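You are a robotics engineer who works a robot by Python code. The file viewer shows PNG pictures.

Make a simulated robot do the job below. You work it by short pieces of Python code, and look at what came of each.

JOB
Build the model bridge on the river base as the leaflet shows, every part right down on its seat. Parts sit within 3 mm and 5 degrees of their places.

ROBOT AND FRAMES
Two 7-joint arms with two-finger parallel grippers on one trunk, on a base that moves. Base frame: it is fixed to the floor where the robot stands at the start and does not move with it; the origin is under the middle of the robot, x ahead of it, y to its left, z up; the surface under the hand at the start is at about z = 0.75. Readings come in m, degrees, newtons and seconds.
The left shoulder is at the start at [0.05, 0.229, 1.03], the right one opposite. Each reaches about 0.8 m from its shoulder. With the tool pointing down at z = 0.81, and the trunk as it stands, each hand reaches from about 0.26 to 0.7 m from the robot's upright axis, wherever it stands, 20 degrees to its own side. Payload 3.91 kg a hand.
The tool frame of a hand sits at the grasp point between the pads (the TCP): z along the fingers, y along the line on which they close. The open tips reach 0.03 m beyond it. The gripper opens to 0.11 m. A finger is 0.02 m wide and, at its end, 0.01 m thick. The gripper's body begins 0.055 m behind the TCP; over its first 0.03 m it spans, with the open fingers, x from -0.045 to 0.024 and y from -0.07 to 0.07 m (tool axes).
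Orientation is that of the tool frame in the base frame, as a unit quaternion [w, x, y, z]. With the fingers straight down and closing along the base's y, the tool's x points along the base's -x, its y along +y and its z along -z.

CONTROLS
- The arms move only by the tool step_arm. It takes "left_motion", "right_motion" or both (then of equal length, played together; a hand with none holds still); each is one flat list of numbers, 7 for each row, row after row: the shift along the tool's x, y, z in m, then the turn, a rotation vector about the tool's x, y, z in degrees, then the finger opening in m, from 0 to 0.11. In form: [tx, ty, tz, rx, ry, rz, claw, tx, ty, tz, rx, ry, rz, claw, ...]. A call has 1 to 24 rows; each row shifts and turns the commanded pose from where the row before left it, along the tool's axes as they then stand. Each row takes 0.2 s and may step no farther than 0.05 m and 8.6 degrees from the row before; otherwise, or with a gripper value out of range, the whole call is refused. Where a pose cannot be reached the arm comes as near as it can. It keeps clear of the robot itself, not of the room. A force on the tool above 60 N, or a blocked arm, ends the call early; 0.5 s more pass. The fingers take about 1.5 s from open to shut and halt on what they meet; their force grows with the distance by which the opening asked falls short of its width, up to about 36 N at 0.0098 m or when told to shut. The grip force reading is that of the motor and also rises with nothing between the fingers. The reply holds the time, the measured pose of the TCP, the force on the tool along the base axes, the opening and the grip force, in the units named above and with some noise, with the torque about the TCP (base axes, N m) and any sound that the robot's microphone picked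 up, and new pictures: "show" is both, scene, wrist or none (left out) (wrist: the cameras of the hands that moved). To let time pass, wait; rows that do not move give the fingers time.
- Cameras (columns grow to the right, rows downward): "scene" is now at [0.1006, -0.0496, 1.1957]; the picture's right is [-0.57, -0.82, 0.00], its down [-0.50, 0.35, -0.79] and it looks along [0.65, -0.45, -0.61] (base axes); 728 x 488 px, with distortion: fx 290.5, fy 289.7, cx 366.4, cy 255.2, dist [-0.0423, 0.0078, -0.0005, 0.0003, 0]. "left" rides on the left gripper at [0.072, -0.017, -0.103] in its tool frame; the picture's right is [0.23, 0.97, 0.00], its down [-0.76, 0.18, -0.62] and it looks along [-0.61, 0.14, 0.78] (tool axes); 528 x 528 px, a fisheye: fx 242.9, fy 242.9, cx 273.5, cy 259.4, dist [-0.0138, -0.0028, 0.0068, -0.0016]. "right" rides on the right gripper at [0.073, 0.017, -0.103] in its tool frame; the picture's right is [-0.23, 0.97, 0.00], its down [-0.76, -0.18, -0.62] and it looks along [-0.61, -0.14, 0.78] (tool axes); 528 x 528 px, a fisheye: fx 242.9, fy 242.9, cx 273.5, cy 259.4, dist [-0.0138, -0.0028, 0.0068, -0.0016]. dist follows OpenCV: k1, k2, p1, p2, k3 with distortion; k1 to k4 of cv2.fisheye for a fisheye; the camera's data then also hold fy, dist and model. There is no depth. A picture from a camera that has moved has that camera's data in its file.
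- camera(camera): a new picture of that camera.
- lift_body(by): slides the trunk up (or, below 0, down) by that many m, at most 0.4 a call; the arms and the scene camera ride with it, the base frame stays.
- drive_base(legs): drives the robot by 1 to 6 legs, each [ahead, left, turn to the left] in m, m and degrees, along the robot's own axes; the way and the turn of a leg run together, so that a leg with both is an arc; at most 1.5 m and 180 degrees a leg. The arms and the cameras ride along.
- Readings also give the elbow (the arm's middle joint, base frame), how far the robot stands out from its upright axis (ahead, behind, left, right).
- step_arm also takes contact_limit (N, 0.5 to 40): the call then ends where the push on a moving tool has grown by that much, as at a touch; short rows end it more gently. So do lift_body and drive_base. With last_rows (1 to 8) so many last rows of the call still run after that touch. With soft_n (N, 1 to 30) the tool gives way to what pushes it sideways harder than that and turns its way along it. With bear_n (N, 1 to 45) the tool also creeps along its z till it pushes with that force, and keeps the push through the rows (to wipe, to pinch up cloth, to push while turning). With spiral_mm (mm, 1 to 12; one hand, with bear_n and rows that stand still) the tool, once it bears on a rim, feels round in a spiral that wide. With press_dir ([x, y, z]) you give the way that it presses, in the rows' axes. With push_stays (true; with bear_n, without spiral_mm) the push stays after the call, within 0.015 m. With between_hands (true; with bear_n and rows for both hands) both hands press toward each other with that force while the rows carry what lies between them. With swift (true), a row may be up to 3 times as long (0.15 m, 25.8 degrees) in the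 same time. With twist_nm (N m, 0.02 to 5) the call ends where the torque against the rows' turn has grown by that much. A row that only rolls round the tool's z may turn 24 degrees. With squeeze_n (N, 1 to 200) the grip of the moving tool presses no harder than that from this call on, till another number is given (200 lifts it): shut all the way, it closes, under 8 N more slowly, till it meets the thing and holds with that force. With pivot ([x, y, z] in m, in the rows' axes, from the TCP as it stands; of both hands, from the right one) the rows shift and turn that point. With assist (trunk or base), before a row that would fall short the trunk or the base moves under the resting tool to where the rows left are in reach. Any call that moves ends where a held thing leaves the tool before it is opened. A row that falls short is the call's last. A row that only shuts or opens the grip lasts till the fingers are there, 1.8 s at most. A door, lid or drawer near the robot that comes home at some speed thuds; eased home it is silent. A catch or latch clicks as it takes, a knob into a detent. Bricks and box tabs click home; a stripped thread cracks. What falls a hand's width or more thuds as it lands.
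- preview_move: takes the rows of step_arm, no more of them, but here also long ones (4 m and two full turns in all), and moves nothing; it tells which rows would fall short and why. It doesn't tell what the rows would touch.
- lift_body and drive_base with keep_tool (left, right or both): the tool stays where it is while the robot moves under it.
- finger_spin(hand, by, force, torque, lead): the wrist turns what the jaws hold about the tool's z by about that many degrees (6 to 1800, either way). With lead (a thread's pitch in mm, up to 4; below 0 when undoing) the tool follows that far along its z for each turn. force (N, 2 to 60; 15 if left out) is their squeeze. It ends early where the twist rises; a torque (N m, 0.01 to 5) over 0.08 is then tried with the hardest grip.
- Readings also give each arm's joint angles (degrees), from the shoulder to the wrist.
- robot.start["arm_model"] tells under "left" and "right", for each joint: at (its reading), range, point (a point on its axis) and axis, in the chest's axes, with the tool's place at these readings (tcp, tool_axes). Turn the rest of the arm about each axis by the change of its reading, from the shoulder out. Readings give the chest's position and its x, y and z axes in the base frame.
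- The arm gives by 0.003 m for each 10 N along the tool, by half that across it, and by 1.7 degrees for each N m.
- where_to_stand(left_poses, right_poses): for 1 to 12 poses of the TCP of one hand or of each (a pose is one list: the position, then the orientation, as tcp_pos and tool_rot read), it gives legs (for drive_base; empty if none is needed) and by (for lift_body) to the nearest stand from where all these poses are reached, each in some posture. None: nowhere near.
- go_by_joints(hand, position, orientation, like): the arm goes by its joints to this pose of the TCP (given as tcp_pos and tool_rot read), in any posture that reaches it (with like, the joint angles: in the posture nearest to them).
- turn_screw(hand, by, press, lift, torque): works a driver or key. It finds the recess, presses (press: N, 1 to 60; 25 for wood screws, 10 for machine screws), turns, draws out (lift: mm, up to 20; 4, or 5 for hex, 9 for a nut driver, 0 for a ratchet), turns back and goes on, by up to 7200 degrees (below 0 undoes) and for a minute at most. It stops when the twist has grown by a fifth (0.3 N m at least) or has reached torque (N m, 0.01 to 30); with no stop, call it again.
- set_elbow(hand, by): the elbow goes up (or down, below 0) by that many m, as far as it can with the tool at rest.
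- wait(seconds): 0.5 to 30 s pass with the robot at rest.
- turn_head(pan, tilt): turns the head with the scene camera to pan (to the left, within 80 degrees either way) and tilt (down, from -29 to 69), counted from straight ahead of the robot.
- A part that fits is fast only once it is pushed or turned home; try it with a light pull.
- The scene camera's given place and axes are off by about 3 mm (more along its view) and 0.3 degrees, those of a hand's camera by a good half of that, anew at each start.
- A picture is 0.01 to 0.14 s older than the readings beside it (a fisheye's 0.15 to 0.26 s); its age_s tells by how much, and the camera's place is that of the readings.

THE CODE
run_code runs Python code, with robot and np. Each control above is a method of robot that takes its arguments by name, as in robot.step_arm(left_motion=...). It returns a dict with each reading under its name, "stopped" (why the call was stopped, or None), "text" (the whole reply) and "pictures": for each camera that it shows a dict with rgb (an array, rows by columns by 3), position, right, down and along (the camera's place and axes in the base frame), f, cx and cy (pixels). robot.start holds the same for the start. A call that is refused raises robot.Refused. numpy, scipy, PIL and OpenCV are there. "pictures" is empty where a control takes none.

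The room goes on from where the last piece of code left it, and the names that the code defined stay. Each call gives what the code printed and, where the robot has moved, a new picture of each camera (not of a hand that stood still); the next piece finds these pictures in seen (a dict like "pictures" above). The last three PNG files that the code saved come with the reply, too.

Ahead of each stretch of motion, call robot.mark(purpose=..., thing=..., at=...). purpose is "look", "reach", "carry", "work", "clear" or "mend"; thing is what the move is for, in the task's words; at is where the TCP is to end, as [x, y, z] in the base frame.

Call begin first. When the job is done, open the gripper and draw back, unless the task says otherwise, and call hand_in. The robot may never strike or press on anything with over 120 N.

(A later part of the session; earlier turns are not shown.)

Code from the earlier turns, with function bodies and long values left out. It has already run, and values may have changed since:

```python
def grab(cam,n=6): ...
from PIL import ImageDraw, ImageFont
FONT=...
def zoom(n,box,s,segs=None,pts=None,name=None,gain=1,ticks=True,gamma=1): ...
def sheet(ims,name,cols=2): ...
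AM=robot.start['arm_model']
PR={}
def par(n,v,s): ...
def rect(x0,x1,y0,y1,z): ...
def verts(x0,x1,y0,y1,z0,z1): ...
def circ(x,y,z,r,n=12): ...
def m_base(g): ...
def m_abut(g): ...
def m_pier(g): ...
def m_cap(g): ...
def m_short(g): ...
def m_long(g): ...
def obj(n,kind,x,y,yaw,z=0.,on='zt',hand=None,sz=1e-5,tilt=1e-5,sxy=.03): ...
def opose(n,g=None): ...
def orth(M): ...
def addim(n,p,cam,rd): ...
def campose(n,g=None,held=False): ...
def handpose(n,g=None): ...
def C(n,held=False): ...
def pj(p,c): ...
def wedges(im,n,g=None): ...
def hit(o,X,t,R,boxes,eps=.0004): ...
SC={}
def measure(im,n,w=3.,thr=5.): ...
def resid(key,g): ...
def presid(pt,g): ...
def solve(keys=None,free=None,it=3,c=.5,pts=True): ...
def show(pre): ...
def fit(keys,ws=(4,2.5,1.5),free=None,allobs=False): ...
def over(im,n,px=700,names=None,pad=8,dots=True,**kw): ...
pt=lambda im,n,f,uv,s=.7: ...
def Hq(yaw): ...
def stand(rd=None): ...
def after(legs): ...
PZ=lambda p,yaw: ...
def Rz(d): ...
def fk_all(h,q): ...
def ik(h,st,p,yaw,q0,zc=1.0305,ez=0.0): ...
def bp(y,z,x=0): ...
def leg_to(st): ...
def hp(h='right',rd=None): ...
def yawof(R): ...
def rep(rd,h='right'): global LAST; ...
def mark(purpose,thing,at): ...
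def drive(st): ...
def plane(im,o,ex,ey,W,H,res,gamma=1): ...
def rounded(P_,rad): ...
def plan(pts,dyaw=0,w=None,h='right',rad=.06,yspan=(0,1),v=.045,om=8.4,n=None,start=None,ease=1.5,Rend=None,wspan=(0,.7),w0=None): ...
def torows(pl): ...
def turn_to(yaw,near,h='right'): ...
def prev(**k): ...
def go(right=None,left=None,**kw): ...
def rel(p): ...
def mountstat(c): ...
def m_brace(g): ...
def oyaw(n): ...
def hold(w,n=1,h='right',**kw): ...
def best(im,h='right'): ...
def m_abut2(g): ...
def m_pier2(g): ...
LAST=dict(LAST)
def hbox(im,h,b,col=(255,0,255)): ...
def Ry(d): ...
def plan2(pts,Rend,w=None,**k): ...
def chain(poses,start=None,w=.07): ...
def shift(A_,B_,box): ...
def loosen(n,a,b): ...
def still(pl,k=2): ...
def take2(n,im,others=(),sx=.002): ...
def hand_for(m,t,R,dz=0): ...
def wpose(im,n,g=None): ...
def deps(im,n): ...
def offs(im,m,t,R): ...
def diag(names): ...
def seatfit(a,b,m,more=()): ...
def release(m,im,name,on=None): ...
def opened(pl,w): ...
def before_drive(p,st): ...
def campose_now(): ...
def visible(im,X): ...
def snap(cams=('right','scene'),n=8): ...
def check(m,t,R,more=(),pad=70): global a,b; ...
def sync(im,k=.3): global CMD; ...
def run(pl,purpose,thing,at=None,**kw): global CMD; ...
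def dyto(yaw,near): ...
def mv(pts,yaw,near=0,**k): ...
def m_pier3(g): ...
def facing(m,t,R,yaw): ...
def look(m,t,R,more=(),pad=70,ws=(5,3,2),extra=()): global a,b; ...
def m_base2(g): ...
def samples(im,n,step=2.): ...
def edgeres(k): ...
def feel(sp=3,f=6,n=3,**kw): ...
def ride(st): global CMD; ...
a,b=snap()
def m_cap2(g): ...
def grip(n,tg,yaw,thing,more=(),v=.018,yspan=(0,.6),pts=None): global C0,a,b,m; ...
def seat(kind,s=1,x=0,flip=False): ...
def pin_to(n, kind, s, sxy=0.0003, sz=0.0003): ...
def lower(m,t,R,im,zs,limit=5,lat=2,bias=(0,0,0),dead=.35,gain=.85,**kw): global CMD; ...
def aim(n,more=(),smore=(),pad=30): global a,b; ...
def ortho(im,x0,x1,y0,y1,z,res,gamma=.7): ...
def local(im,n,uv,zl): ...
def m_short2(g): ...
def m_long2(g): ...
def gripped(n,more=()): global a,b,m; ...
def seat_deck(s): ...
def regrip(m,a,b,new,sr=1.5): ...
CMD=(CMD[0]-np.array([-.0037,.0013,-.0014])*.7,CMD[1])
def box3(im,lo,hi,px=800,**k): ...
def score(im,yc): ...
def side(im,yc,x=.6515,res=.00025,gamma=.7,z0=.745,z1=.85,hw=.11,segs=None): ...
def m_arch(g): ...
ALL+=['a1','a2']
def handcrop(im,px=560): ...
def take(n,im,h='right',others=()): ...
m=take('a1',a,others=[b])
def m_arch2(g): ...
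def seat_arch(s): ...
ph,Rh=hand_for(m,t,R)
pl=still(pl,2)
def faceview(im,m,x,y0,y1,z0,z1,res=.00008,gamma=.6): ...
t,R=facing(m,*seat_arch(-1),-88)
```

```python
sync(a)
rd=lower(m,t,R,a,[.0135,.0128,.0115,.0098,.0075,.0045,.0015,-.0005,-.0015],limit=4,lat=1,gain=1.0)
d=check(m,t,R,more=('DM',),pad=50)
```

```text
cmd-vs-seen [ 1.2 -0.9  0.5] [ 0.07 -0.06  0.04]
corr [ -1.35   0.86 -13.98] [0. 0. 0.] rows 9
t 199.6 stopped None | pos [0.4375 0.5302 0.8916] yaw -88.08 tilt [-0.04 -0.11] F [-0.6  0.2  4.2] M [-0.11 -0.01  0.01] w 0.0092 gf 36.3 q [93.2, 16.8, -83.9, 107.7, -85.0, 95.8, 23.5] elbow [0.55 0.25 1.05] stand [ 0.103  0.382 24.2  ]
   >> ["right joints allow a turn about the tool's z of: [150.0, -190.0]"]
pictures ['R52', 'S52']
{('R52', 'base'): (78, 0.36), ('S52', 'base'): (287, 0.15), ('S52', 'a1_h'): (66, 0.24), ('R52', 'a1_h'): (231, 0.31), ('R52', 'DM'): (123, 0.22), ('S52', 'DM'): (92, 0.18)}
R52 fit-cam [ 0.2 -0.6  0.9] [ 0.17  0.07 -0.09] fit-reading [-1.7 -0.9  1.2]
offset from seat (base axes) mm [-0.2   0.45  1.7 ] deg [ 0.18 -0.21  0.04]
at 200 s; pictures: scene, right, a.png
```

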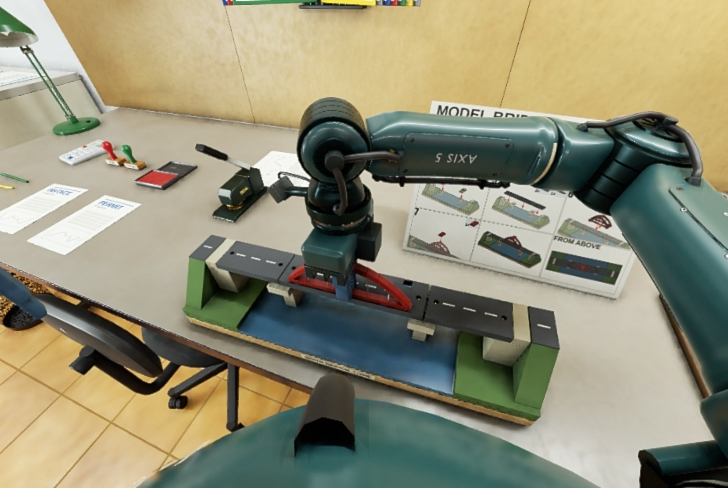

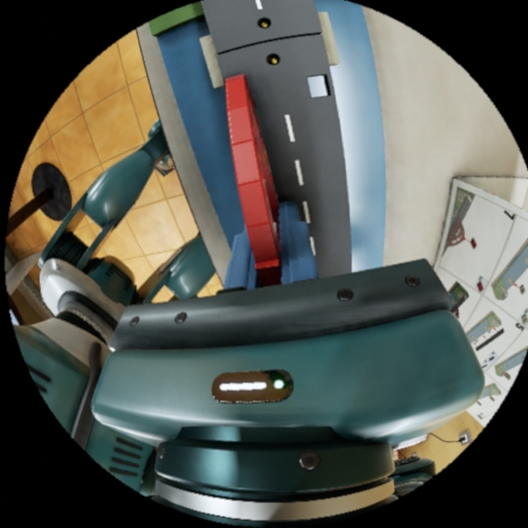

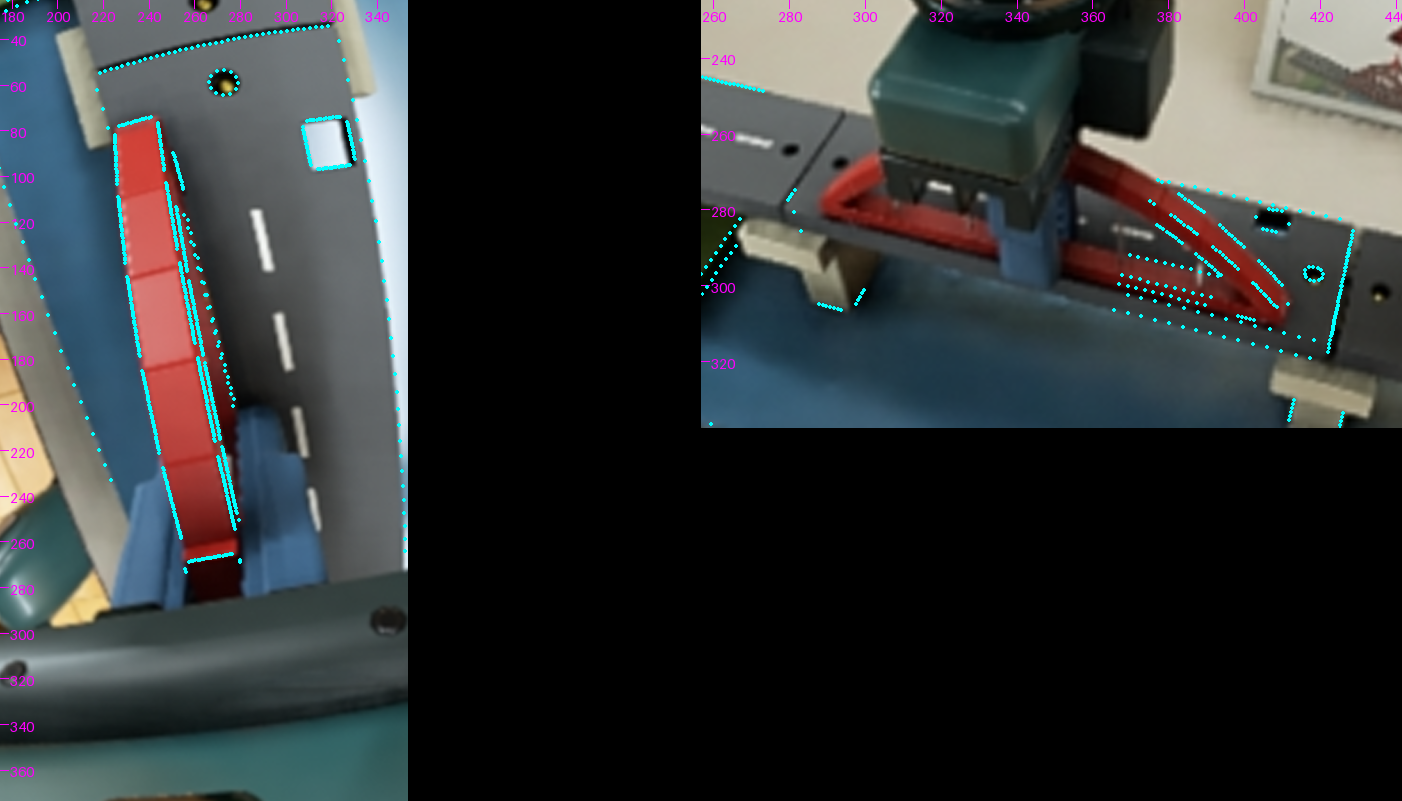

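```python
print(LAST['text'][-900:])
q0=np.array([72.5,97.4,-70.7,74.3,-88.4,92.5,-88.5]);qb=np.array([95,17,-82,107,-82,97,23.])
PS=[((.656,-.313,.797),-90,q0),((.8304,-.2379,.782),-94.5,q0),((.8304,-.2379,.84),-94.5,q0),((.478,.53,.892),-88,qb),((.457,.529,.957),2,qb),((.457,.529,.985),2,qb),((.6,.15,.99),-45,qb)]
for st in [(.11,.14,40),(.11,.14,35),(.11,.12,35),(.11,.12,40),(.11,.10,45),(.11,.12,30),(.11,.13,45)]:
    print(st,(np.array(st[:2])+(Rz(st[2])@[.05,-.229,0])[:2]).round(3))
    for p,y,q in PS:
        qq,e,el=ik('right',st,p,y,q);print('   ',p,qq.round(0),round(e,1),el.round(2))
print(AM['right']['range'])
```

```text
ft_tool_rot: [0.005, -0.176, 0.984, -0.001]
left_force: [1.3, 0.5, 0.3]
left_moment: [0.03, -0.01, 0.0]
left_width: 0.1097
left_gripper_force: 0.2
left_joint angles: [117.2, 96.4, -91.4, 128.5, -76.2, 111.6, -100.3]
left_elbow: [0.6157, 0.6451, 1.0228]
right_tcp_pos: [0.6872, 0.0177, 0.8916]
right_tool_rot: [0.0, 0.931, 0.366, 0.001]
right_force: [-0.2, 0.6, 4.2]
right_moment: [-0.08, 0.07, 0.01]
right_width: 0.0092
right_gripper_force: 36.3
right_joint angles: [93.2, 16.8, -83.9, 107.7, -85.0, 95.8, 23.5]
right_elbow: [0.5482, -0.2484, 1.0531]
right joints allow a turn about the tool's z of: [150.0, -190.0]
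trunk travel left (down, up): [-0.25, 0.253]
robot x, y, heading: [0.356, 0.1731, -24.8]
stands out: [0.433, 0.295, 0.6, 0.352]
chest position: [0.3556, 0.1712, 1.0302]
chest axes: [[0.9083, -0.4183, 0.0002], [0.4183, 0.9083, 0.0], [-0.0002, 0.0001, 1.0]]
head pan, tilt: [-4.9, 45.0]
(0.11, 0.14, 40) [ 0.296 -0.003]
    (0.656, -0.313, 0.797) [ 68. 121. -92.  85. -76.  70. -89.] 0.0 [ 0.37 -0.3   1.08]
    (0.8304, -0.2379, 0.782) [ 68.  83. -77.  40. -85.  82. -89.] 0.0 [ 0.53 -0.2   1.01]
    (0.8304, -0.2379, 0.84) [ 66.  84. -60.  42. -97.  93. -88.] 0.0 [ 0.53 -0.2   1.02]
    (0.478, 0.53, 0.892) [ 91.  -6. -80.  52. -96.  99.   6.] 0.0 [0.5  0.23 1.04]
    (0.457, 0.529, 0.957) [  92.  -10.  -66.   51. -104.  110.  -83.] 0.0 [0.48 0.25 1.05]
    (0.457, 0.529, 0.985) [  93.  -13.  -58.   47. -110.  115.  -86.] 0.0 [0.47 0.25 1.06]
    (0.6, 0.15, 0.99) [ 94.  65. -66. 113. -77. 115. -45.] 0.0 [ 0.58 -0.12  1.05]
(0.11, 0.14, 35) [ 0.282 -0.019]
    (0.656, -0.313, 0.797) [ 57. 114. -83.  85. -74.  69. -87.] 0.0 [ 0.37 -0.31  1.09]
    (0.8304, -0.2379, 0.782) [ 73.  74. -78.  36. -89.  84. -89.] 0.0 [ 0.53 -0.2   1.  ]
    (0.8304, -0.2379, 0.84) [ 82.  75. -76.  38. -96.  92. -88.] 0.0 [ 0.53 -0.2   1.02]
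    (0.478, 0.53, 0.892) [ 91. -15. -79.  41. -97.  98.  -1.] 0.0 [0.46 0.23 1.04]
    (0.457, 0.529, 0.957) [  94.  -19.  -64.   40. -107.  108.  -90.] 0.0 [0.45 0.24 1.06]
    (0.457, 0.529, 0.985) [  95.  -22.  -54.   36. -116.  113.  -93.] 0.0 [0.43 0.25 1.07]
    (0.6, 0.15, 0.99) [ 93.  57. -66. 108. -79. 115. -46.] 0.0 [ 0.58 -0.12  1.05]
(0.11, 0.12, 35) [ 0.282 -0.039]
    (0.656, -0.313, 0.797) [ 61. 114. -84.  88. -77.  70. -82.] 0.0 [ 0.37 -0.33  1.08]
    (0.8304, -0.2379, 0.782) [ 70.  74. -72.  41. -92.  85. -85.] 0.0 [ 0.53 -0.22  1.  ]
    (0.8304, -0.2379, 0.84) [ 78.  75. -70.  43. -98.  93. -84.] 0.0 [ 0.53 -0.23  1.02]
    (0.478, 0.53, 0.892) [ 96. -23. -89.  26. -86.  94.  -8.] 0.2 [0.43 0.23 1.06]
    (0.457, 0.529, 0.957) [104. -23. -90.  28. -79.  98. -95.] 2.1 [0.42 0.23 1.1 ]
    (0.457, 0.529, 0.985) [107. -23. -90.  27. -77.  99. -95.] 4.5 [0.42 0.23 1.11]
    (0.6, 0.15, 0.99) [ 93.  54. -66. 106. -80. 115. -45.] 0.0 [ 0.58 -0.12  1.05]
(0.11, 0.12, 40) [ 0.296 -0.023]
    (0.656, -0.313, 0.797) [ 66. 121. -91.  89. -77.  69. -85.] 0.0 [ 0.37 -0.32  1.09]
    (0.8304, -0.2379, 0.782) [ 68.  83. -78.  45. -85.  82. -85.] 0.0 [ 0.53 -0.22  1.01]
    (0.8304, -0.2379, 0.84) [ 71.  84. -67.  46. -94.  92. -84.] 0.0 [ 0.53 -0.23  1.02]
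    (0.478, 0.53, 0.892) [ 92. -12. -80.  41. -96.  98.   1.] 0.0 [0.47 0.23 1.04]
    (0.457, 0.529, 0.957) [  95.  -15.  -67.   40. -104.  107.  -88.] 0.0 [0.46 0.24 1.06]
    (0.457, 0.529, 0.985) [  93.  -20.  -48.   35. -124.  115.  -93.] 0.0 [0.44 0.25 1.06]
    (0.6, 0.15, 0.99) [ 94.  62. -66. 110. -78. 115. -43.] 0.0 [ 0.59 -0.12  1.05]
(0.11, 0.1, 45) [ 0.307 -0.027]
    (0.656, -0.313, 0.797) [ 88. 129. -98.  92. -89.  81. -82.] 0.0 [ 0.36 -0.33  1.03]
    (0.8304, -0.2379, 0.782) [ 62.  92. -78.  51. -80.  78. -82.] 0.0 [ 0.54 -0.24  1.03]
    (0.8304, -0.2379, 0.84) [ 61.  93. -64.  53. -87.  88. -81.] 0.0 [ 0.53 -0.24  1.04]
    (0.478, 0.53, 0.892) [ 92.  -8. -80.  42. -96.  98.   2.] 0.0 [0.48 0.23 1.04]
    (0.457, 0.529, 0.957) [  93.  -12.  -63.   40. -108.  109.  -87.] 0.0 [0.46 0.24 1.06]
    (0.457, 0.529, 0.985) [  94.  -16.  -52.   35. -119.  114.  -91.] 0.0 [0.44 0.25 1.06]
    (0.6, 0.15, 0.99) [ 94.  66. -66. 112. -77. 115. -40.] 0.0 [ 0.6  -0.12  1.05]
(0.11, 0.12, 30) [ 0.268 -0.053]
    (0.656, -0.313, 0.797) [ 66. 106. -82.  87. -82.  75. -80.] 0.0 [ 0.37 -0.35  1.06]
    (0.8304, -0.2379, 0.782) [ 78.  65. -82.  34. -90.  84. -86.] 0.0 [ 0.53 -0.21  1.  ]
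    (0.8304, -0.2379, 0.84) [  82.   66.  -73.   36. -100.   93.  -85.] 0.0 [ 0.53 -0.22  1.02]
    (0.478, 0.53, 0.892) [ 96. -23. -90.  33. -85.  87.  -5.] 12.6 [0.44 0.21 1.06]
    (0.457, 0.529, 0.957) [105. -23. -90.  35. -78.  90. -93.] 14.4 [0.43 0.2  1.1 ]
    (0.457, 0.529, 0.985) [108. -23. -90.  34. -75.  91. -94.] 16.5 [0.43 0.2  1.12]
    (0.6, 0.15, 0.99) [ 93.  46. -66. 101. -82. 115. -47.] 0.0 [ 0.57 -0.12  1.05]
(0.11, 0.13, 45) [0.307 0.003]
    (0.656, -0.313, 0.797) [ 89. 129. -98.  86. -89.  81. -88.] 0.0 [ 0.36 -0.3   1.03]
    (0.8304, -0.2379, 0.782) [ 64.  91. -80.  45. -78.  79. -88.] 0.0 [ 0.54 -0.21  1.03]
    (0.8304, -0.2379, 0.84) [ 69.  93. -71.  47. -87.  89. -87.] 0.0 [ 0.53 -0.21  1.04]
    (0.478, 0.53, 0.892) [ 91.   0. -80.  57. -95.  99.   9.] 0.0 [0.51 0.23 1.04]
    (0.457, 0.529, 0.957) [  93.   -3.  -68.   55. -100.  109.  -80.] 0.0 [0.5  0.25 1.05]
    (0.457, 0.529, 0.985) [  94.   -5.  -64.   52. -103.  113.  -81.] 0.0 [0.49 0.25 1.06]
    (0.6, 0.15, 0.99) [ 95.  72. -66. 115. -75. 115. -43.] 0.0 [ 0.59 -0.12  1.05]
[[-66.0, 170.0], [-23.0, 147.0], [-147.0, 147.0], [2.0, 144.0], [-164.0, 164.0], [-115.0, 115.0], [-172.0, 172.0]]
at 200 s; pictures: none, as the robot has not moved
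```

```python
sync(a);release(m,a,'HN');PR['HN.z']-=.001
ST=(.108,.135,42);t2,R2=opose('a2');hv=np.array([t2[0],t2[1],.885]);pb,dy=before_drive(hv,ST);p0=CMD[0].copy();print(pb,dy)
pl=mv([p0+[0,0,.095],[.56,.27,.95],[.56,0,.91],pb],-90+dy,0,w=.04,rad=.03,v=.047,ease=2,yspan=(.15,1))
for p,R_,w in pl[1]: print(p.round(3),round(yawof(R_),1),w)
q=robot.preview_move(right_motion=torows(pl))['text'];print(len(pl[1]),q)
```

```text
cmd-vs-seen [-0.3  0.4  3.2] [ 0.13 -0.13 -0.06]
[ 0.4876 -0.2121  0.885 ] -17.8
[0.436 0.529 0.902] -87.9 0.04
[0.436 0.529 0.93 ] -87.9 0.04
[0.437 0.526 0.974] -87.9 0.04
[0.456 0.487 0.982] -87.9 0.04
[0.476 0.445 0.976] -89.1 0.04
[0.496 0.403 0.969] -90.4 0.04
[0.516 0.361 0.963] -91.7 0.04
[0.537 0.319 0.957] -92.9 0.04
[0.555 0.276 0.951] -94.2 0.04
[0.56  0.23  0.944] -95.5 0.04
[0.56  0.184 0.937] -96.7 0.04
[0.56  0.137 0.93 ] -98.0 0.04
[0.56  0.091 0.923] -99.3 0.04
[0.56  0.044 0.917] -100.5 0.04
[ 0.557 -0.002  0.91 ] -101.8 0.04
[ 0.544 -0.047  0.904] -103.1 0.04
[ 0.529 -0.091  0.899] -104.3 0.04
[ 0.514 -0.135  0.894] -105.6 0.04
[ 0.5   -0.177  0.889] -106.8 0.04
[ 0.491 -0.203  0.886] -107.6 0.04
[ 0.488 -0.212  0.885] -107.8 0.04
21 every row is in reach
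at 200 s; pictures: scene
```

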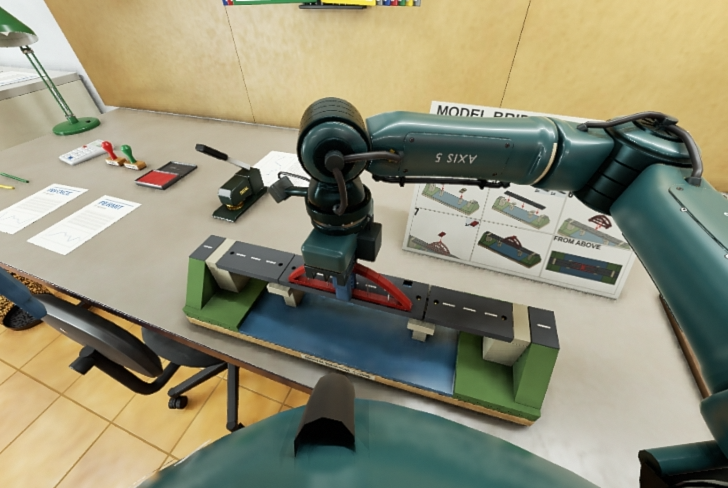

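```python
mark('clear','arch',p0);hold(.04)
run(pl,'reach','second arch',at=t2+[0,0,.0325])
a,b=snap()
fit([(b,'base')],(3,2),free=lambda k:k.startswith(b+'~'))
fit([(b,'HN')],(2.5,2),free=lambda k:k.startswith('HN'))
fit([(b,o) for o in ('base','HN','DM')],(1.5,1.2),allobs=True)
show('HN');show('DM.');print(seat_arch(-1)[0]-[0,0,PR['zt']])
sheet([over(b,'HN',900,pad=15,names=['HN','DM']),over(b,'HN',900,pad=15,dots=False,gamma=.7)],'a.png')
```

```text
t 200.4 stopped None | pos [0.4375 0.5297 0.891 ] yaw -88.08 tilt [-0.04 -0.11] F [-0.7  0.2  0.2] M [ 0.02 -0.03  0.  ] w 0.0404 gf 0.1 q [93.2, 16.8, -84.0, 107.8, -85.1, 95.8, 23.5] elbow [0.55 0.25 1.05] stand [ 0.103  0.382 24.2  ]
   >> ["right joints allow a turn about the tool's z of: [150.0, -190.0]"]
t 205.1 stopped None | pos [ 0.4889 -0.2126  0.8841] yaw -107.57 tilt [ 0.04 -0.16] F [ 0.   0.  -0.1] M [-0.03 -0.    0.03] w 0.0404 gf 0.0 q [91.0, 124.8, -82.8, 85.5, -91.1, 98.0, -87.6] elbow [ 0.21 -0.12  1.03] stand [ 0.103  0.382 24.2  ]
   >> ["right joints allow a turn about the tool's z of: [260.0, -80.0]"]
pictures ['R53', 'S53']
{('S53', 'base'): (322, 0.12)}
{('S53', 'HN'): (233, 0.18)}
{('S53', 'base'): (316, 0.13), ('S53', 'HN'): (229, 0.17), ('S53', 'DM'): (172, 0.19)}
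HN.x=436.3(0.8)  HN.y=529.3(0.6)  HN.z=111.0(1.0)  HN.yaw=2.81(0.36)  HN.rx=0.23(0.36)  HN.ry=-0.09(0.31)
DM.x=457.3(0.2)  DM.y=528.9(0.2)  DM.z=98.8(0.3)  DM.yaw=2.09(0.05)  DM.rx=-0.23(0.06)  DM.ry=-0.29(0.16)
[0.4362 0.5282 0.1103]
at 205 s; pictures: scene, right, a.png
```

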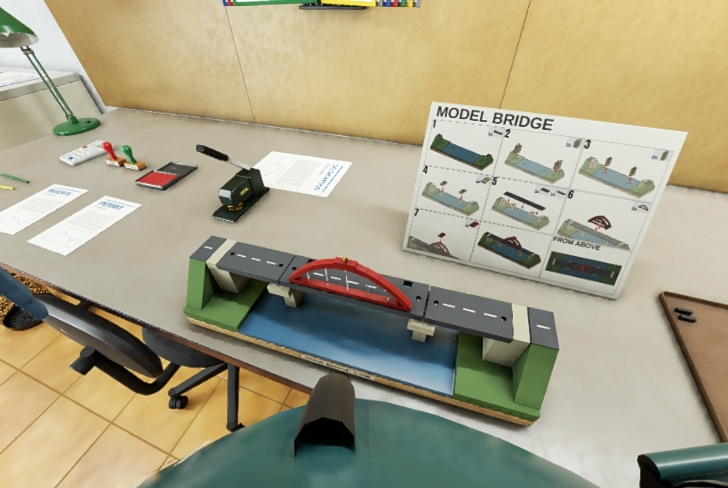

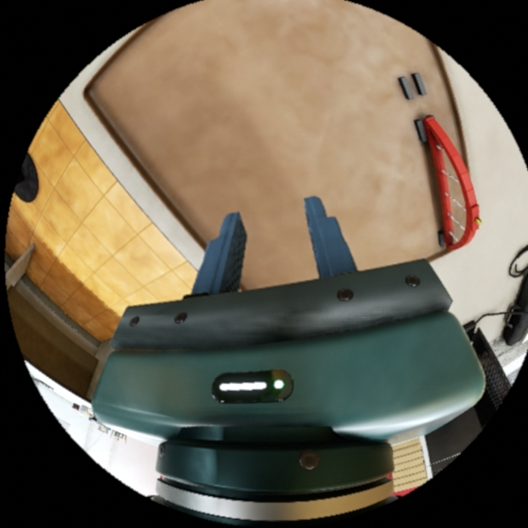

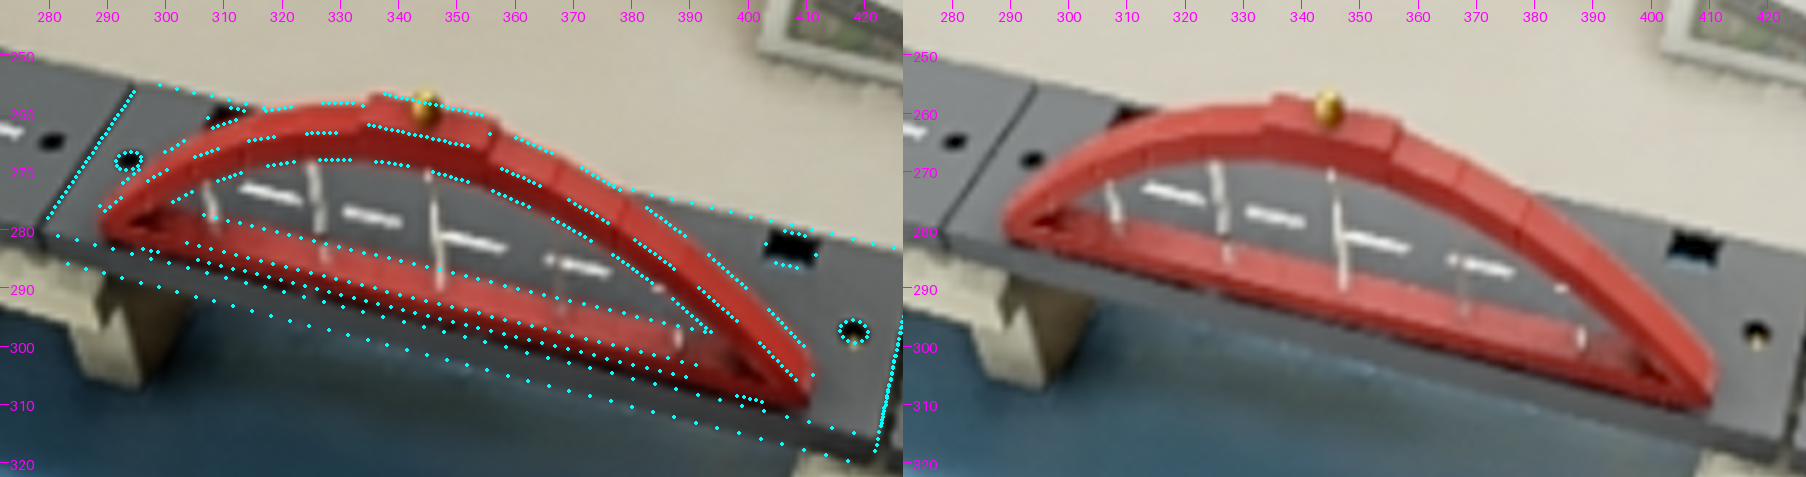

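```python
mark('reach','second arch',hv)
ride(ST)
print(stand(),CMD[0],yawof(CMD[1]))
a,b=snap()
sheet([over(a,'a2',800,pad=40),over(b,'base',900,pad=10,names=['base','HN','DM'])],'a.png')
```

```text
t 207.6 stopped None | pos [ 0.649  -0.3086  0.8841] yaw -90.51 tilt [ 0.11 -0.04] F [ 0.1  0.  -1. ] M [ 0.01  0.01 -0.01] w 0.0404 gf 0.1 q [90.9, 124.7, -82.8, 85.3, -91.0, 98.0, -87.3] elbow [ 0.35 -0.3   1.03] stand [ 0.106  0.14  41.8  ]
[ 0.106   0.1396 41.8   ] [ 0.649  -0.3084  0.884 ] -90.39023956420414
pictures ['R54', 'S54']
at 208 s; pictures: scene, right, left, a.png
```

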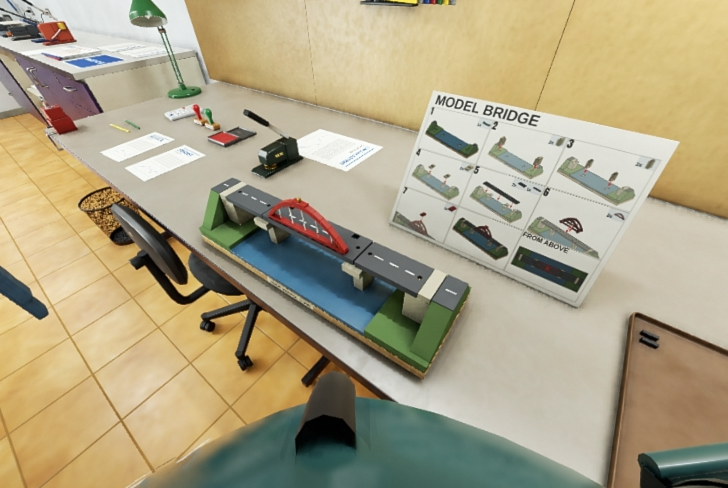

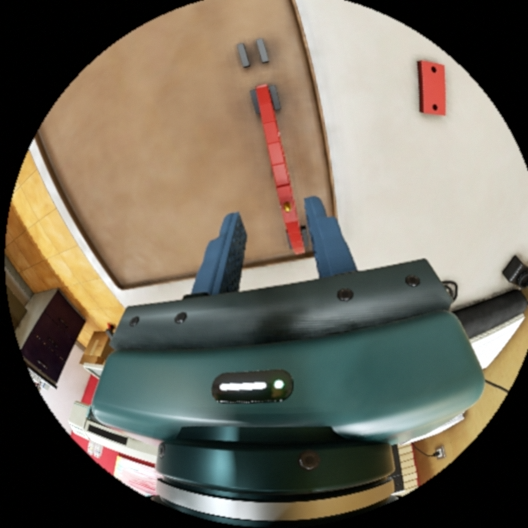

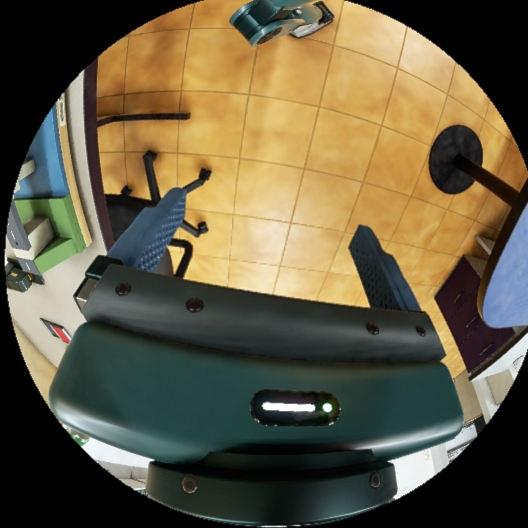

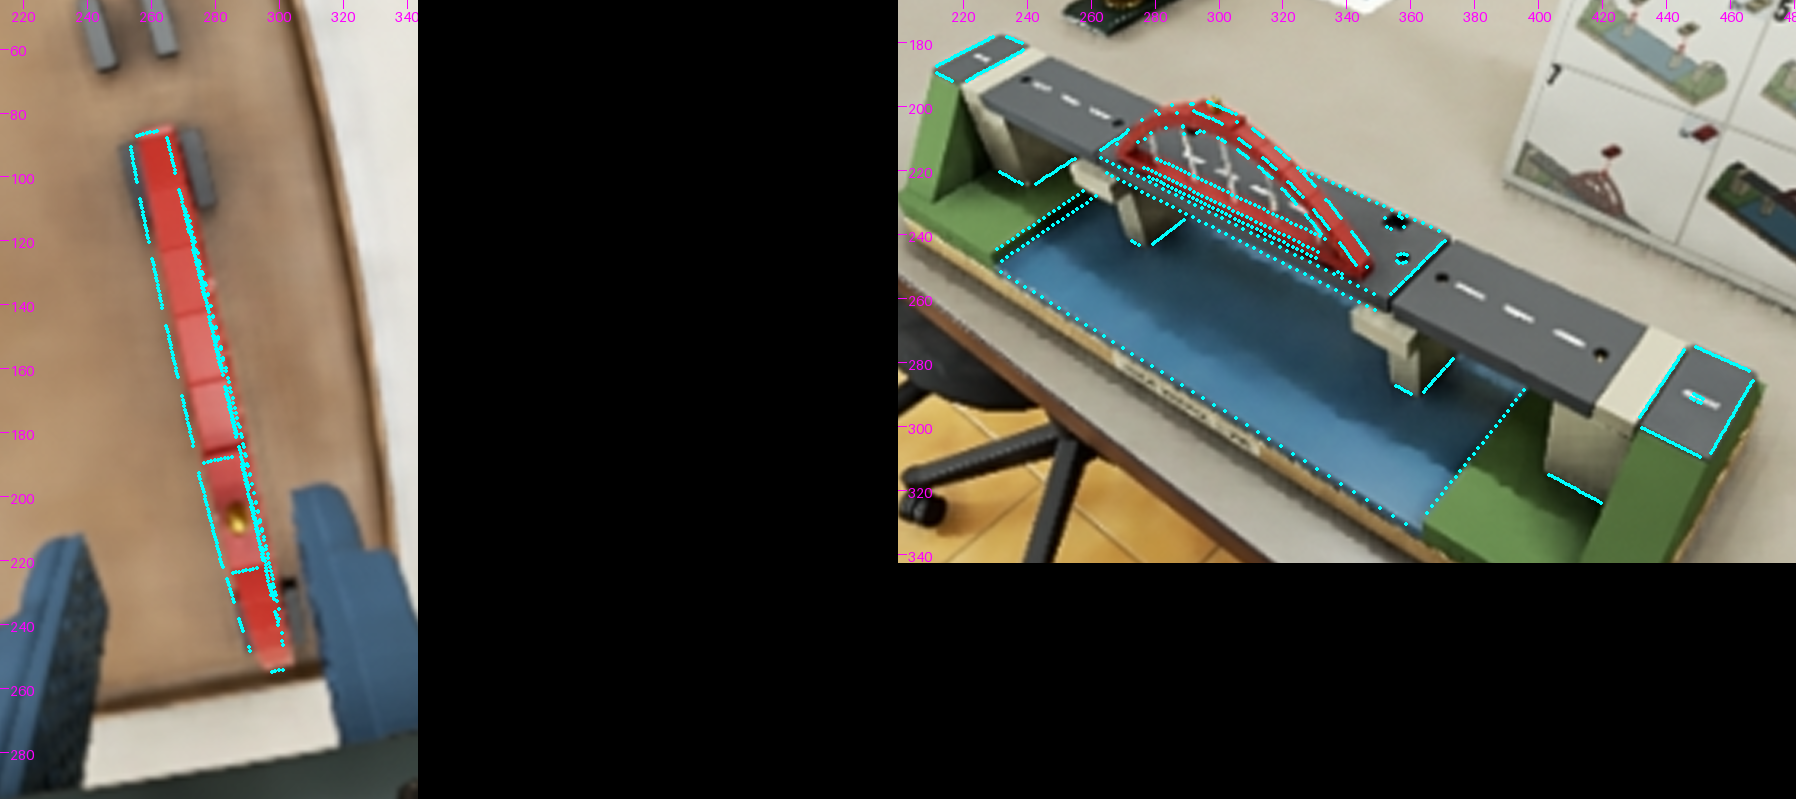

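```python
PR[a+'~0']=-.002
fit([(a,'a2')],(5,3,2),free=lambda k:k.startswith(a+'~'))
fit([(a,'brace')],(4,3,2),free=lambda k:k.startswith('brace'))
fit([(b,'base')],(3,2),free=lambda k:k.startswith(b+'~'))
fit([(a,'a2'),(a,'brace'),(b,'base'),(b,'HN'),(b,'DM')],(1.5,1.2),allobs=True)
show('a2.');show('brace');show('K_');show('HN');diag([a]);sync(a);print(CMD[0],yawof(CMD[1]))
sheet([over(a,'a2',700,pad=30),over(a,'brace',700,pad=15)],'a.png')
```

```text
{('R54', 'a2'): (258, 0.47)}
{('R54', 'brace'): (88, 0.21)}
{('S54', 'base'): (206, 0.12)}
{('R54', 'a2'): (256, 0.34), ('R54', 'brace'): (89, 0.15), ('S54', 'base'): (202, 0.12), ('S54', 'HN'): (148, 0.22), ('S54', 'DM'): (133, 0.12)}
a2.x=656.2(0.3)  a2.y=-313.3(0.3)  a2.z=14.0(0.3)  a2.yaw=-0.12(0.07)  a2.rx=-0.02(0.08)  a2.ry=0.28(0.11)
brace.x=830.2(0.4)  brace.y=-237.6(0.3)  brace.yaw=85.50(0.13)
K_x=29.0(0.1)  K_y=15.0(0.1)  K_h=9.1(0.2)  K_p=20.9(0.1)  K_r=3.1(0.0)
HN.x=436.5(0.5)  HN.y=529.3(0.5)  HN.z=110.8(0.6)  HN.yaw=2.68(0.25)  HN.rx=0.17(0.26)  HN.ry=0.05(0.26)
R54 fit-cam [-1.7 -1.   0.1] [-0.01  0.    0.01] fit-reading [-1.8 -0.7 -0. ]
cmd-vs-seen [-1.8 -0.9  0.1] [ 0.12 -0.01 -0.06]
[ 0.6472 -0.3093  0.8841] -90.40799026848985
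at 208 s; pictures: a.png
```

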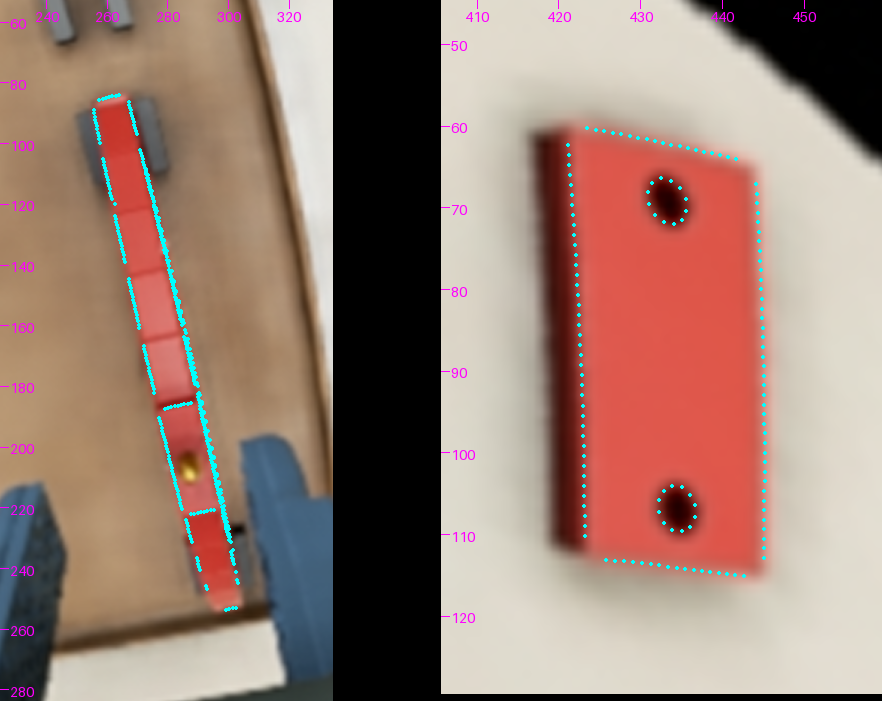

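```python
t2,R2=opose('a2');tg=t2+[-.0004,0,.0338]
pl=mv([tg+[0,0,.05],tg],-90.05,0,v=.024,ease=2.5,yspan=(0,.5),rad=.02)
run(pl,'reach','second arch')
gripped('a2',more=('brace',))
```

```text
t 209.2 stopped None | pos [ 0.6576 -0.3143  0.798 ] yaw -90.04 tilt [ 0.21 -0.08] F [-0.1 -0.2  0.7] M [0.03 0.   0.  ] w 0.0404 gf 0.0 q [93.9, 123.3, -98.7, 82.4, -91.3, 84.5, -89.0] elbow [ 0.36 -0.3   1.02] stand [ 0.106  0.139 41.8  ]
   >> ["right joints allow a turn about the tool's z of: [260.0, -80.0]"]
t 210.4 stopped None | pos [ 0.6577 -0.3144  0.798 ] yaw -90.04 tilt [ 0.21 -0.08] F [ 0.2 -0.3 -0.2] M [-0.04 -0.05  0.  ] w 0.0095 gf 36.1 q [93.9, 123.3, -98.7, 82.4, -91.3, 84.5, -89.0] elbow [ 0.36 -0.3   1.02] stand [ 0.106  0.139 41.8  ]
   >> ["right joints allow a turn about the tool's z of: [260.0, -80.0]"]
pictures ['R55', 'S55']
{('R55', 'brace'): (39, 0.11)}
{('R55', 'a2_h'): (256, 0.45)}
{('R55', 'a2_h'): (230, 0.3), ('R55', 'brace'): (39, 0.1)}
a2_h.x=0.6(0.3)  a2_h.y=0.1(0.2)  a2_h.z=-33.8(0.6)  a2_h.yaw=90.02(0.13)  a2_h.rx=-0.15(0.31)  a2_h.ry=0.02(0.16)
R55 fit-cam [-0.2  0.3 -0.3] [0.01 0.01 0.  ] fit-reading [-1.4  1.2  0.4]
cmd-vs-seen [ 0.4  0.1 -0. ] [0.19 0.01 0.09]
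at 210 s; pictures: scene, right, a.png
```

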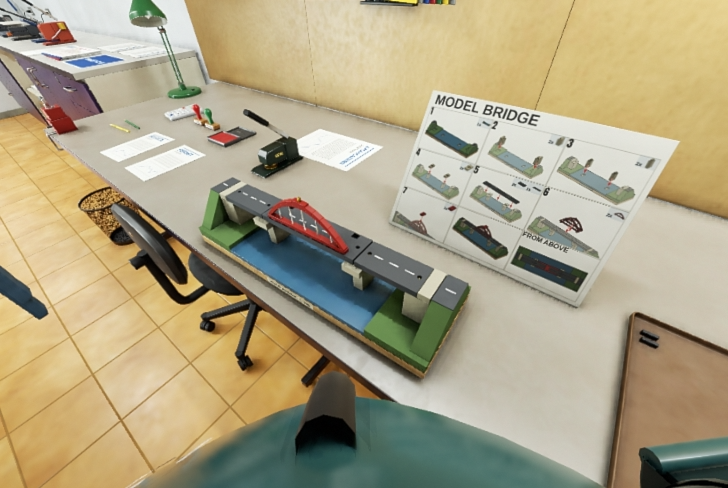

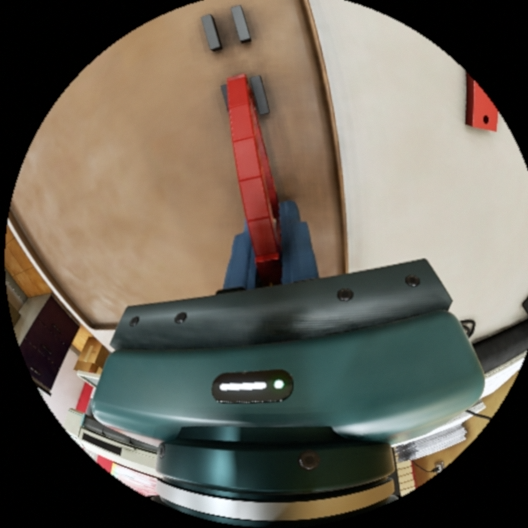

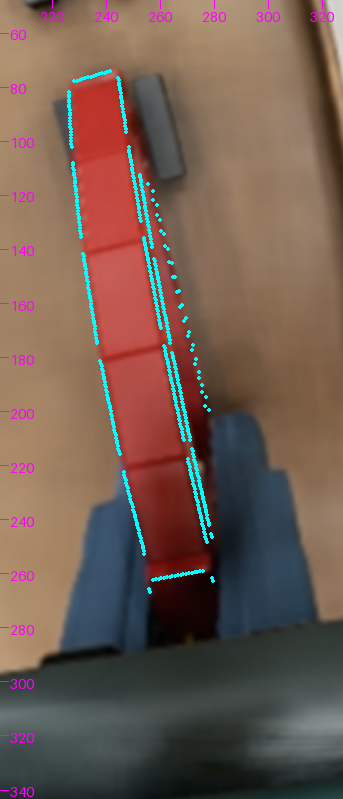

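```python
t,R=facing(m,*seat_arch(1),-88);ph,Rh=hand_for(m,t,R);p0=CMD[0].copy();print(ph,yawof(Rh))
hv=ph+[.001,0,.022]
pl=mv([p0+[0,0,.06],[.605,.06,.93],hv+[.028,-.10,.018],hv+[.003,-.015,.009],hv],yawof(Rh),0,rad=.04,v=.0495,ease=3)
pl=still(pl,2)
for p,R_,w in pl[1]: print(p.round(3),round(yawof(R_),1),w)
print(len(pl[1]));print(robot.preview_move(right_motion=torows((pl[0],pl[1][:24])))['text'])
```

```text
[0.4781 0.5303 0.8949] -87.91717503193674
[ 0.656 -0.313  0.806] -90.0 0.0
[ 0.656 -0.313  0.828] -90.0 0.0
[ 0.654 -0.295  0.858] -89.9 0.0
[ 0.647 -0.249  0.871] -89.8 0.0
[ 0.641 -0.201  0.88 ] -89.6 0.0
[ 0.634 -0.153  0.889] -89.5 0.0
[ 0.628 -0.105  0.898] -89.4 0.0
[ 0.621 -0.056  0.908] -89.3 0.0
[ 0.614 -0.008  0.917] -89.2 0.0
[0.607 0.04  0.926] -89.1 0.0
[0.597 0.088 0.93 ] -89.0 0.0
[0.585 0.136 0.931] -88.9 0.0
[0.572 0.184 0.932] -88.7 0.0
[0.56  0.232 0.932] -88.6 0.0
[0.547 0.28  0.933] -88.5 0.0
[0.534 0.327 0.934] -88.4 0.0
[0.522 0.375 0.934] -88.3 0.0
[0.509 0.423 0.934] -88.2 0.0
[0.496 0.469 0.931] -88.1 0.0
[0.486 0.504 0.926] -88.0 0.0
[0.48  0.524 0.92 ] -87.9 0.0
[0.479 0.53  0.917] -87.9 0.0
[0.479 0.53  0.917] -87.9 0.0
[0.479 0.53  0.917] -87.9 0.0
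24
every row is in reach
at 210 s; pictures: scene
```

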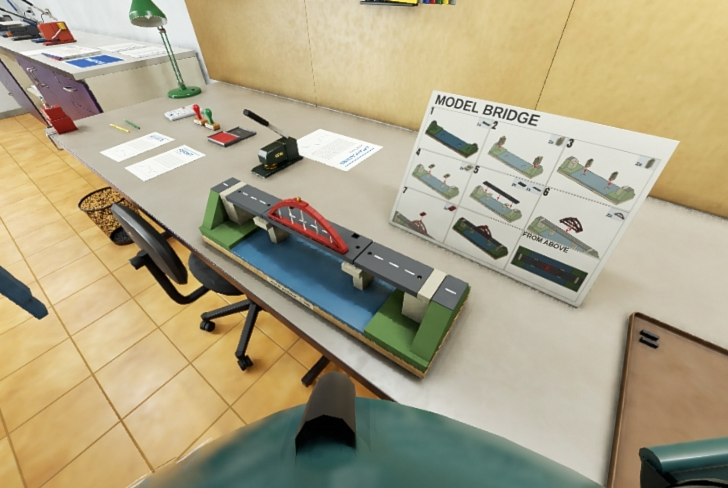

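```python
run(pl,'carry','second arch',at=ph)
d=look(m,lambda:seat_arch(1)[0],R,more=('DM','HN'),pad=70)
```

```text
t 215.5 stopped None | pos [0.4856 0.5301 0.9191] yaw -88.18 tilt [-0.15 -0.07] F [-0.7  0.3 -0.1] M [0.01 0.01 0.01] w 0.0094 gf 36.0 q [95.9, -2.5, -83.8, 52.4, -89.0, 98.3, 5.1] elbow [0.5  0.23 1.06] stand [ 0.106  0.139 41.8  ]
   >> ["right joints allow a turn about the tool's z of: [160.0, -170.0]"]
pictures ['R56', 'S56']
{('R56', 'base'): (86, 0.62), ('R56', 'DM'): (85, 0.26), ('R56', 'HN'): (278, 0.29)}
{('S56', 'base'): (201, 0.19)}
{('R56', 'base'): (86, 0.47), ('R56', 'a2_h'): (230, 0.15), ('R56', 'DM'): (80, 0.16), ('R56', 'HN'): (264, 0.19), ('S56', 'base'): (185, 0.16), ('S56', 'a2_h'): (78, 0.13), ('S56', 'DM'): (132, 0.18), ('S56', 'HN'): (149, 0.27)}
scene0=3.2(0.3)  scene1=0.9(0.4)  scene2=-9.1(0.4)  scene3=0.30(0.03)  scene4=-0.35(0.03)  scene5=0.28(0.02)  right0=-0.7(0.1)  right1=2.2(0.2)  right2=-5.0(0.3)  right3=-0.14(0.03)  right4=0.09(0.03)  right5=-0.25(0.03)
zt=750.6(0.4)  ztray=3.4(0.2)  base.x=457.9(0.2)  base.y=528.5(0.2)  base.yaw=2.06(0.03)  a2_h.x=0.2(0.2)  a2_h.y=0.1(0.2)  a2_h.z=-33.4(0.5)  a2_h.yaw=89.91(0.09)  a2_h.rx=-0.09(0.20)  a2_h.ry=0.04(0.13)
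DM.x=457.3(0.2)  DM.y=529.0(0.2)  DM.z=98.7(0.2)  DM.yaw=2.06(0.04)  DM.rx=-0.27(0.05)  DM.ry=-0.26(0.15)
HN.x=436.4(0.3)  HN.y=528.8(0.3)  HN.z=111.2(0.3)  HN.yaw=2.34(0.09)  HN.rx=-0.10(0.14)  HN.ry=-0.24(0.14)
R56 fit-cam [-0.9 -0.1  0.6] [ 0.1  -0.03  0.04] fit-reading [-2.4 -0.1  0.8]
cmd-vs-seen [ 4.1 -0.2  3. ] [ 0.16 -0.04 -0.24]
offset from seat (base axes) mm [ 5.06 -0.05 25.45] deg [ 0.07 -0.01 -0.34]
at 216 s; pictures: scene, right, a.png
```

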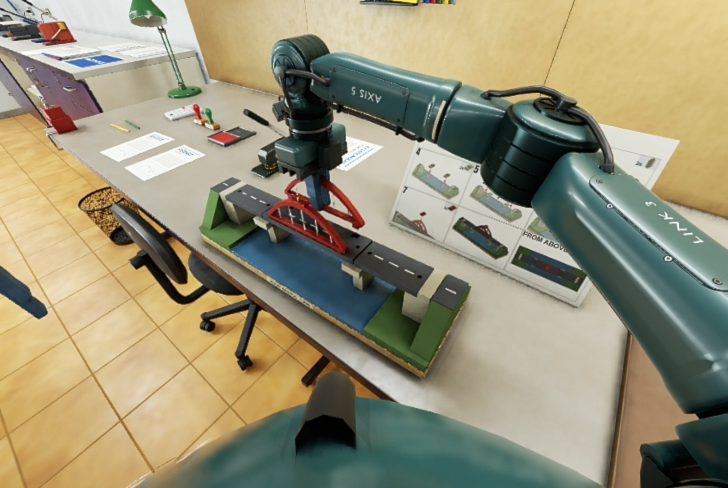

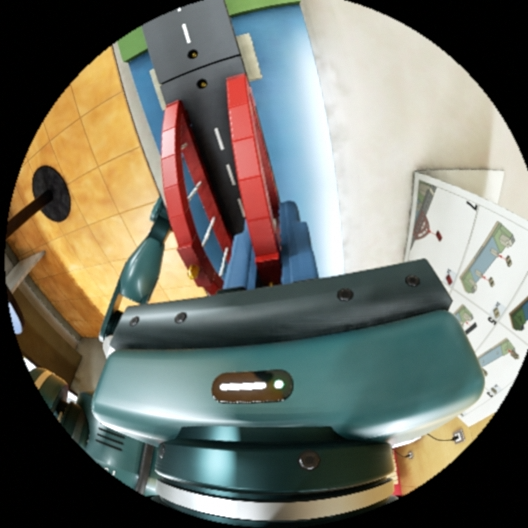

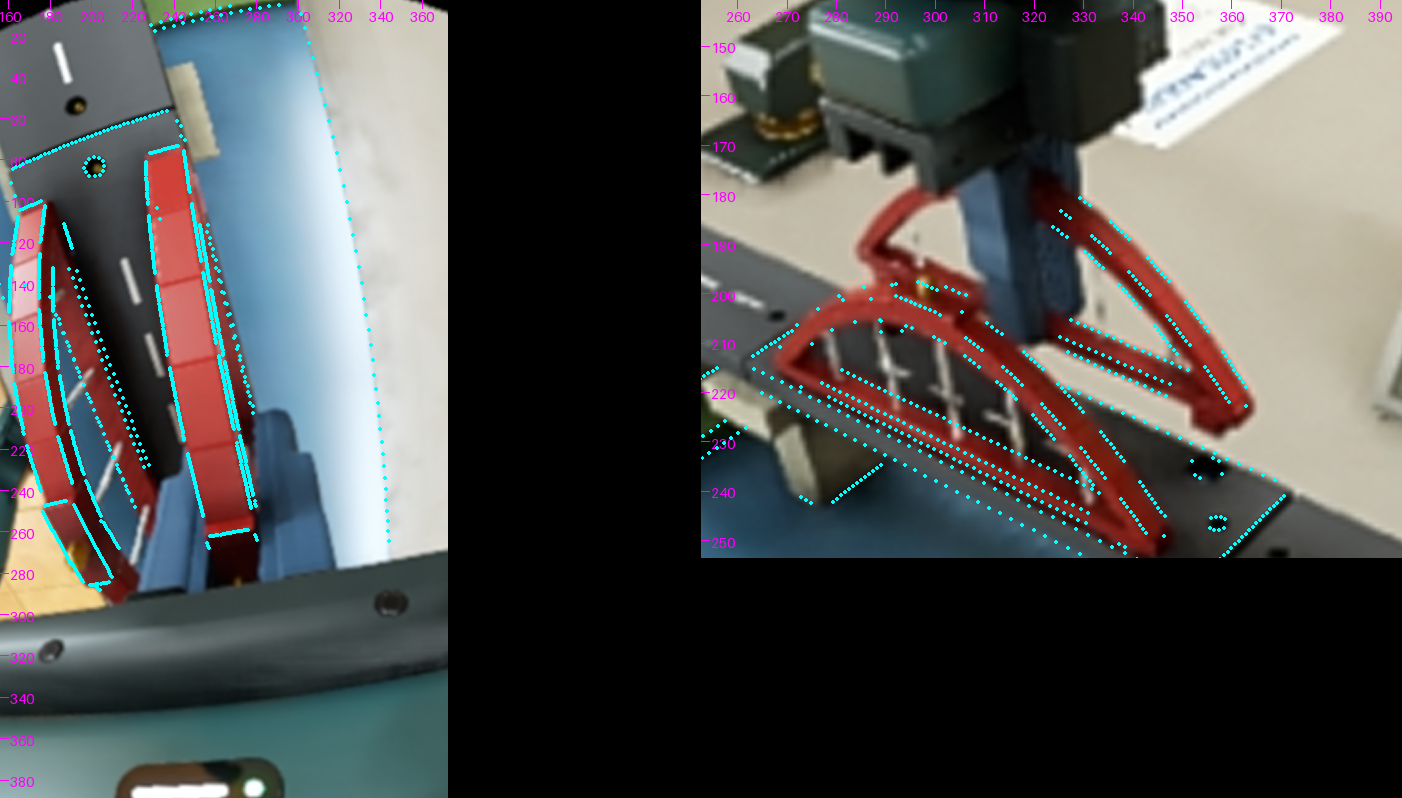

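```python
t,R=facing(m,*seat_arch(1),-88)
mark('carry','second arch',hand_for(m,t,R)[0])
rd=lower(m,t,R,a,[.022,.018,.0155,.0145,.0145,.0145],limit=4,lat=3,gain=.95)
d=check(m,t,R,more=('DM','HN'),pad=70)
```

```text
corr [ -4.81  -0.13 -25.45] [0.   0.   0.24] rows 6
t 217.1 stopped None | pos [0.4793 0.5305 0.9075] yaw -87.82 tilt [-0.11  0.04] F [-0.6 -0.7 -0.6] M [-0.01  0.01  0.  ] w 0.0094 gf 36.1 q [94.8, -2.3, -84.3, 54.2, -89.4, 97.2, 6.2] elbow [0.5  0.23 1.06] stand [ 0.106  0.139 41.8  ]
   >> ["right joints allow a turn about the tool's z of: [160.0, -170.0]"]
pictures ['R57', 'S57']
{('R57', 'base'): (55, 0.33), ('S57', 'base'): (185, 0.16), ('S57', 'a2_h'): (76, 0.16), ('R57', 'a2_h'): (244, 0.16), ('R57', 'DM'): (118, 0.18), ('R57', 'HN'): (260, 0.27), ('S57', 'DM'): (112, 0.19), ('S57', 'HN'): (138, 0.3)}
R57 fit-cam [ 0.5 -0.5 -0. ] [ 0.1   0.04 -0.  ] fit-reading [-2.  -0.5 -0.2]
offset from seat (base axes) mm [-0.77  0.11 12.86] deg [ 0.04 -0.06  0.08]
at 217 s; pictures: scene, right, a.png
```

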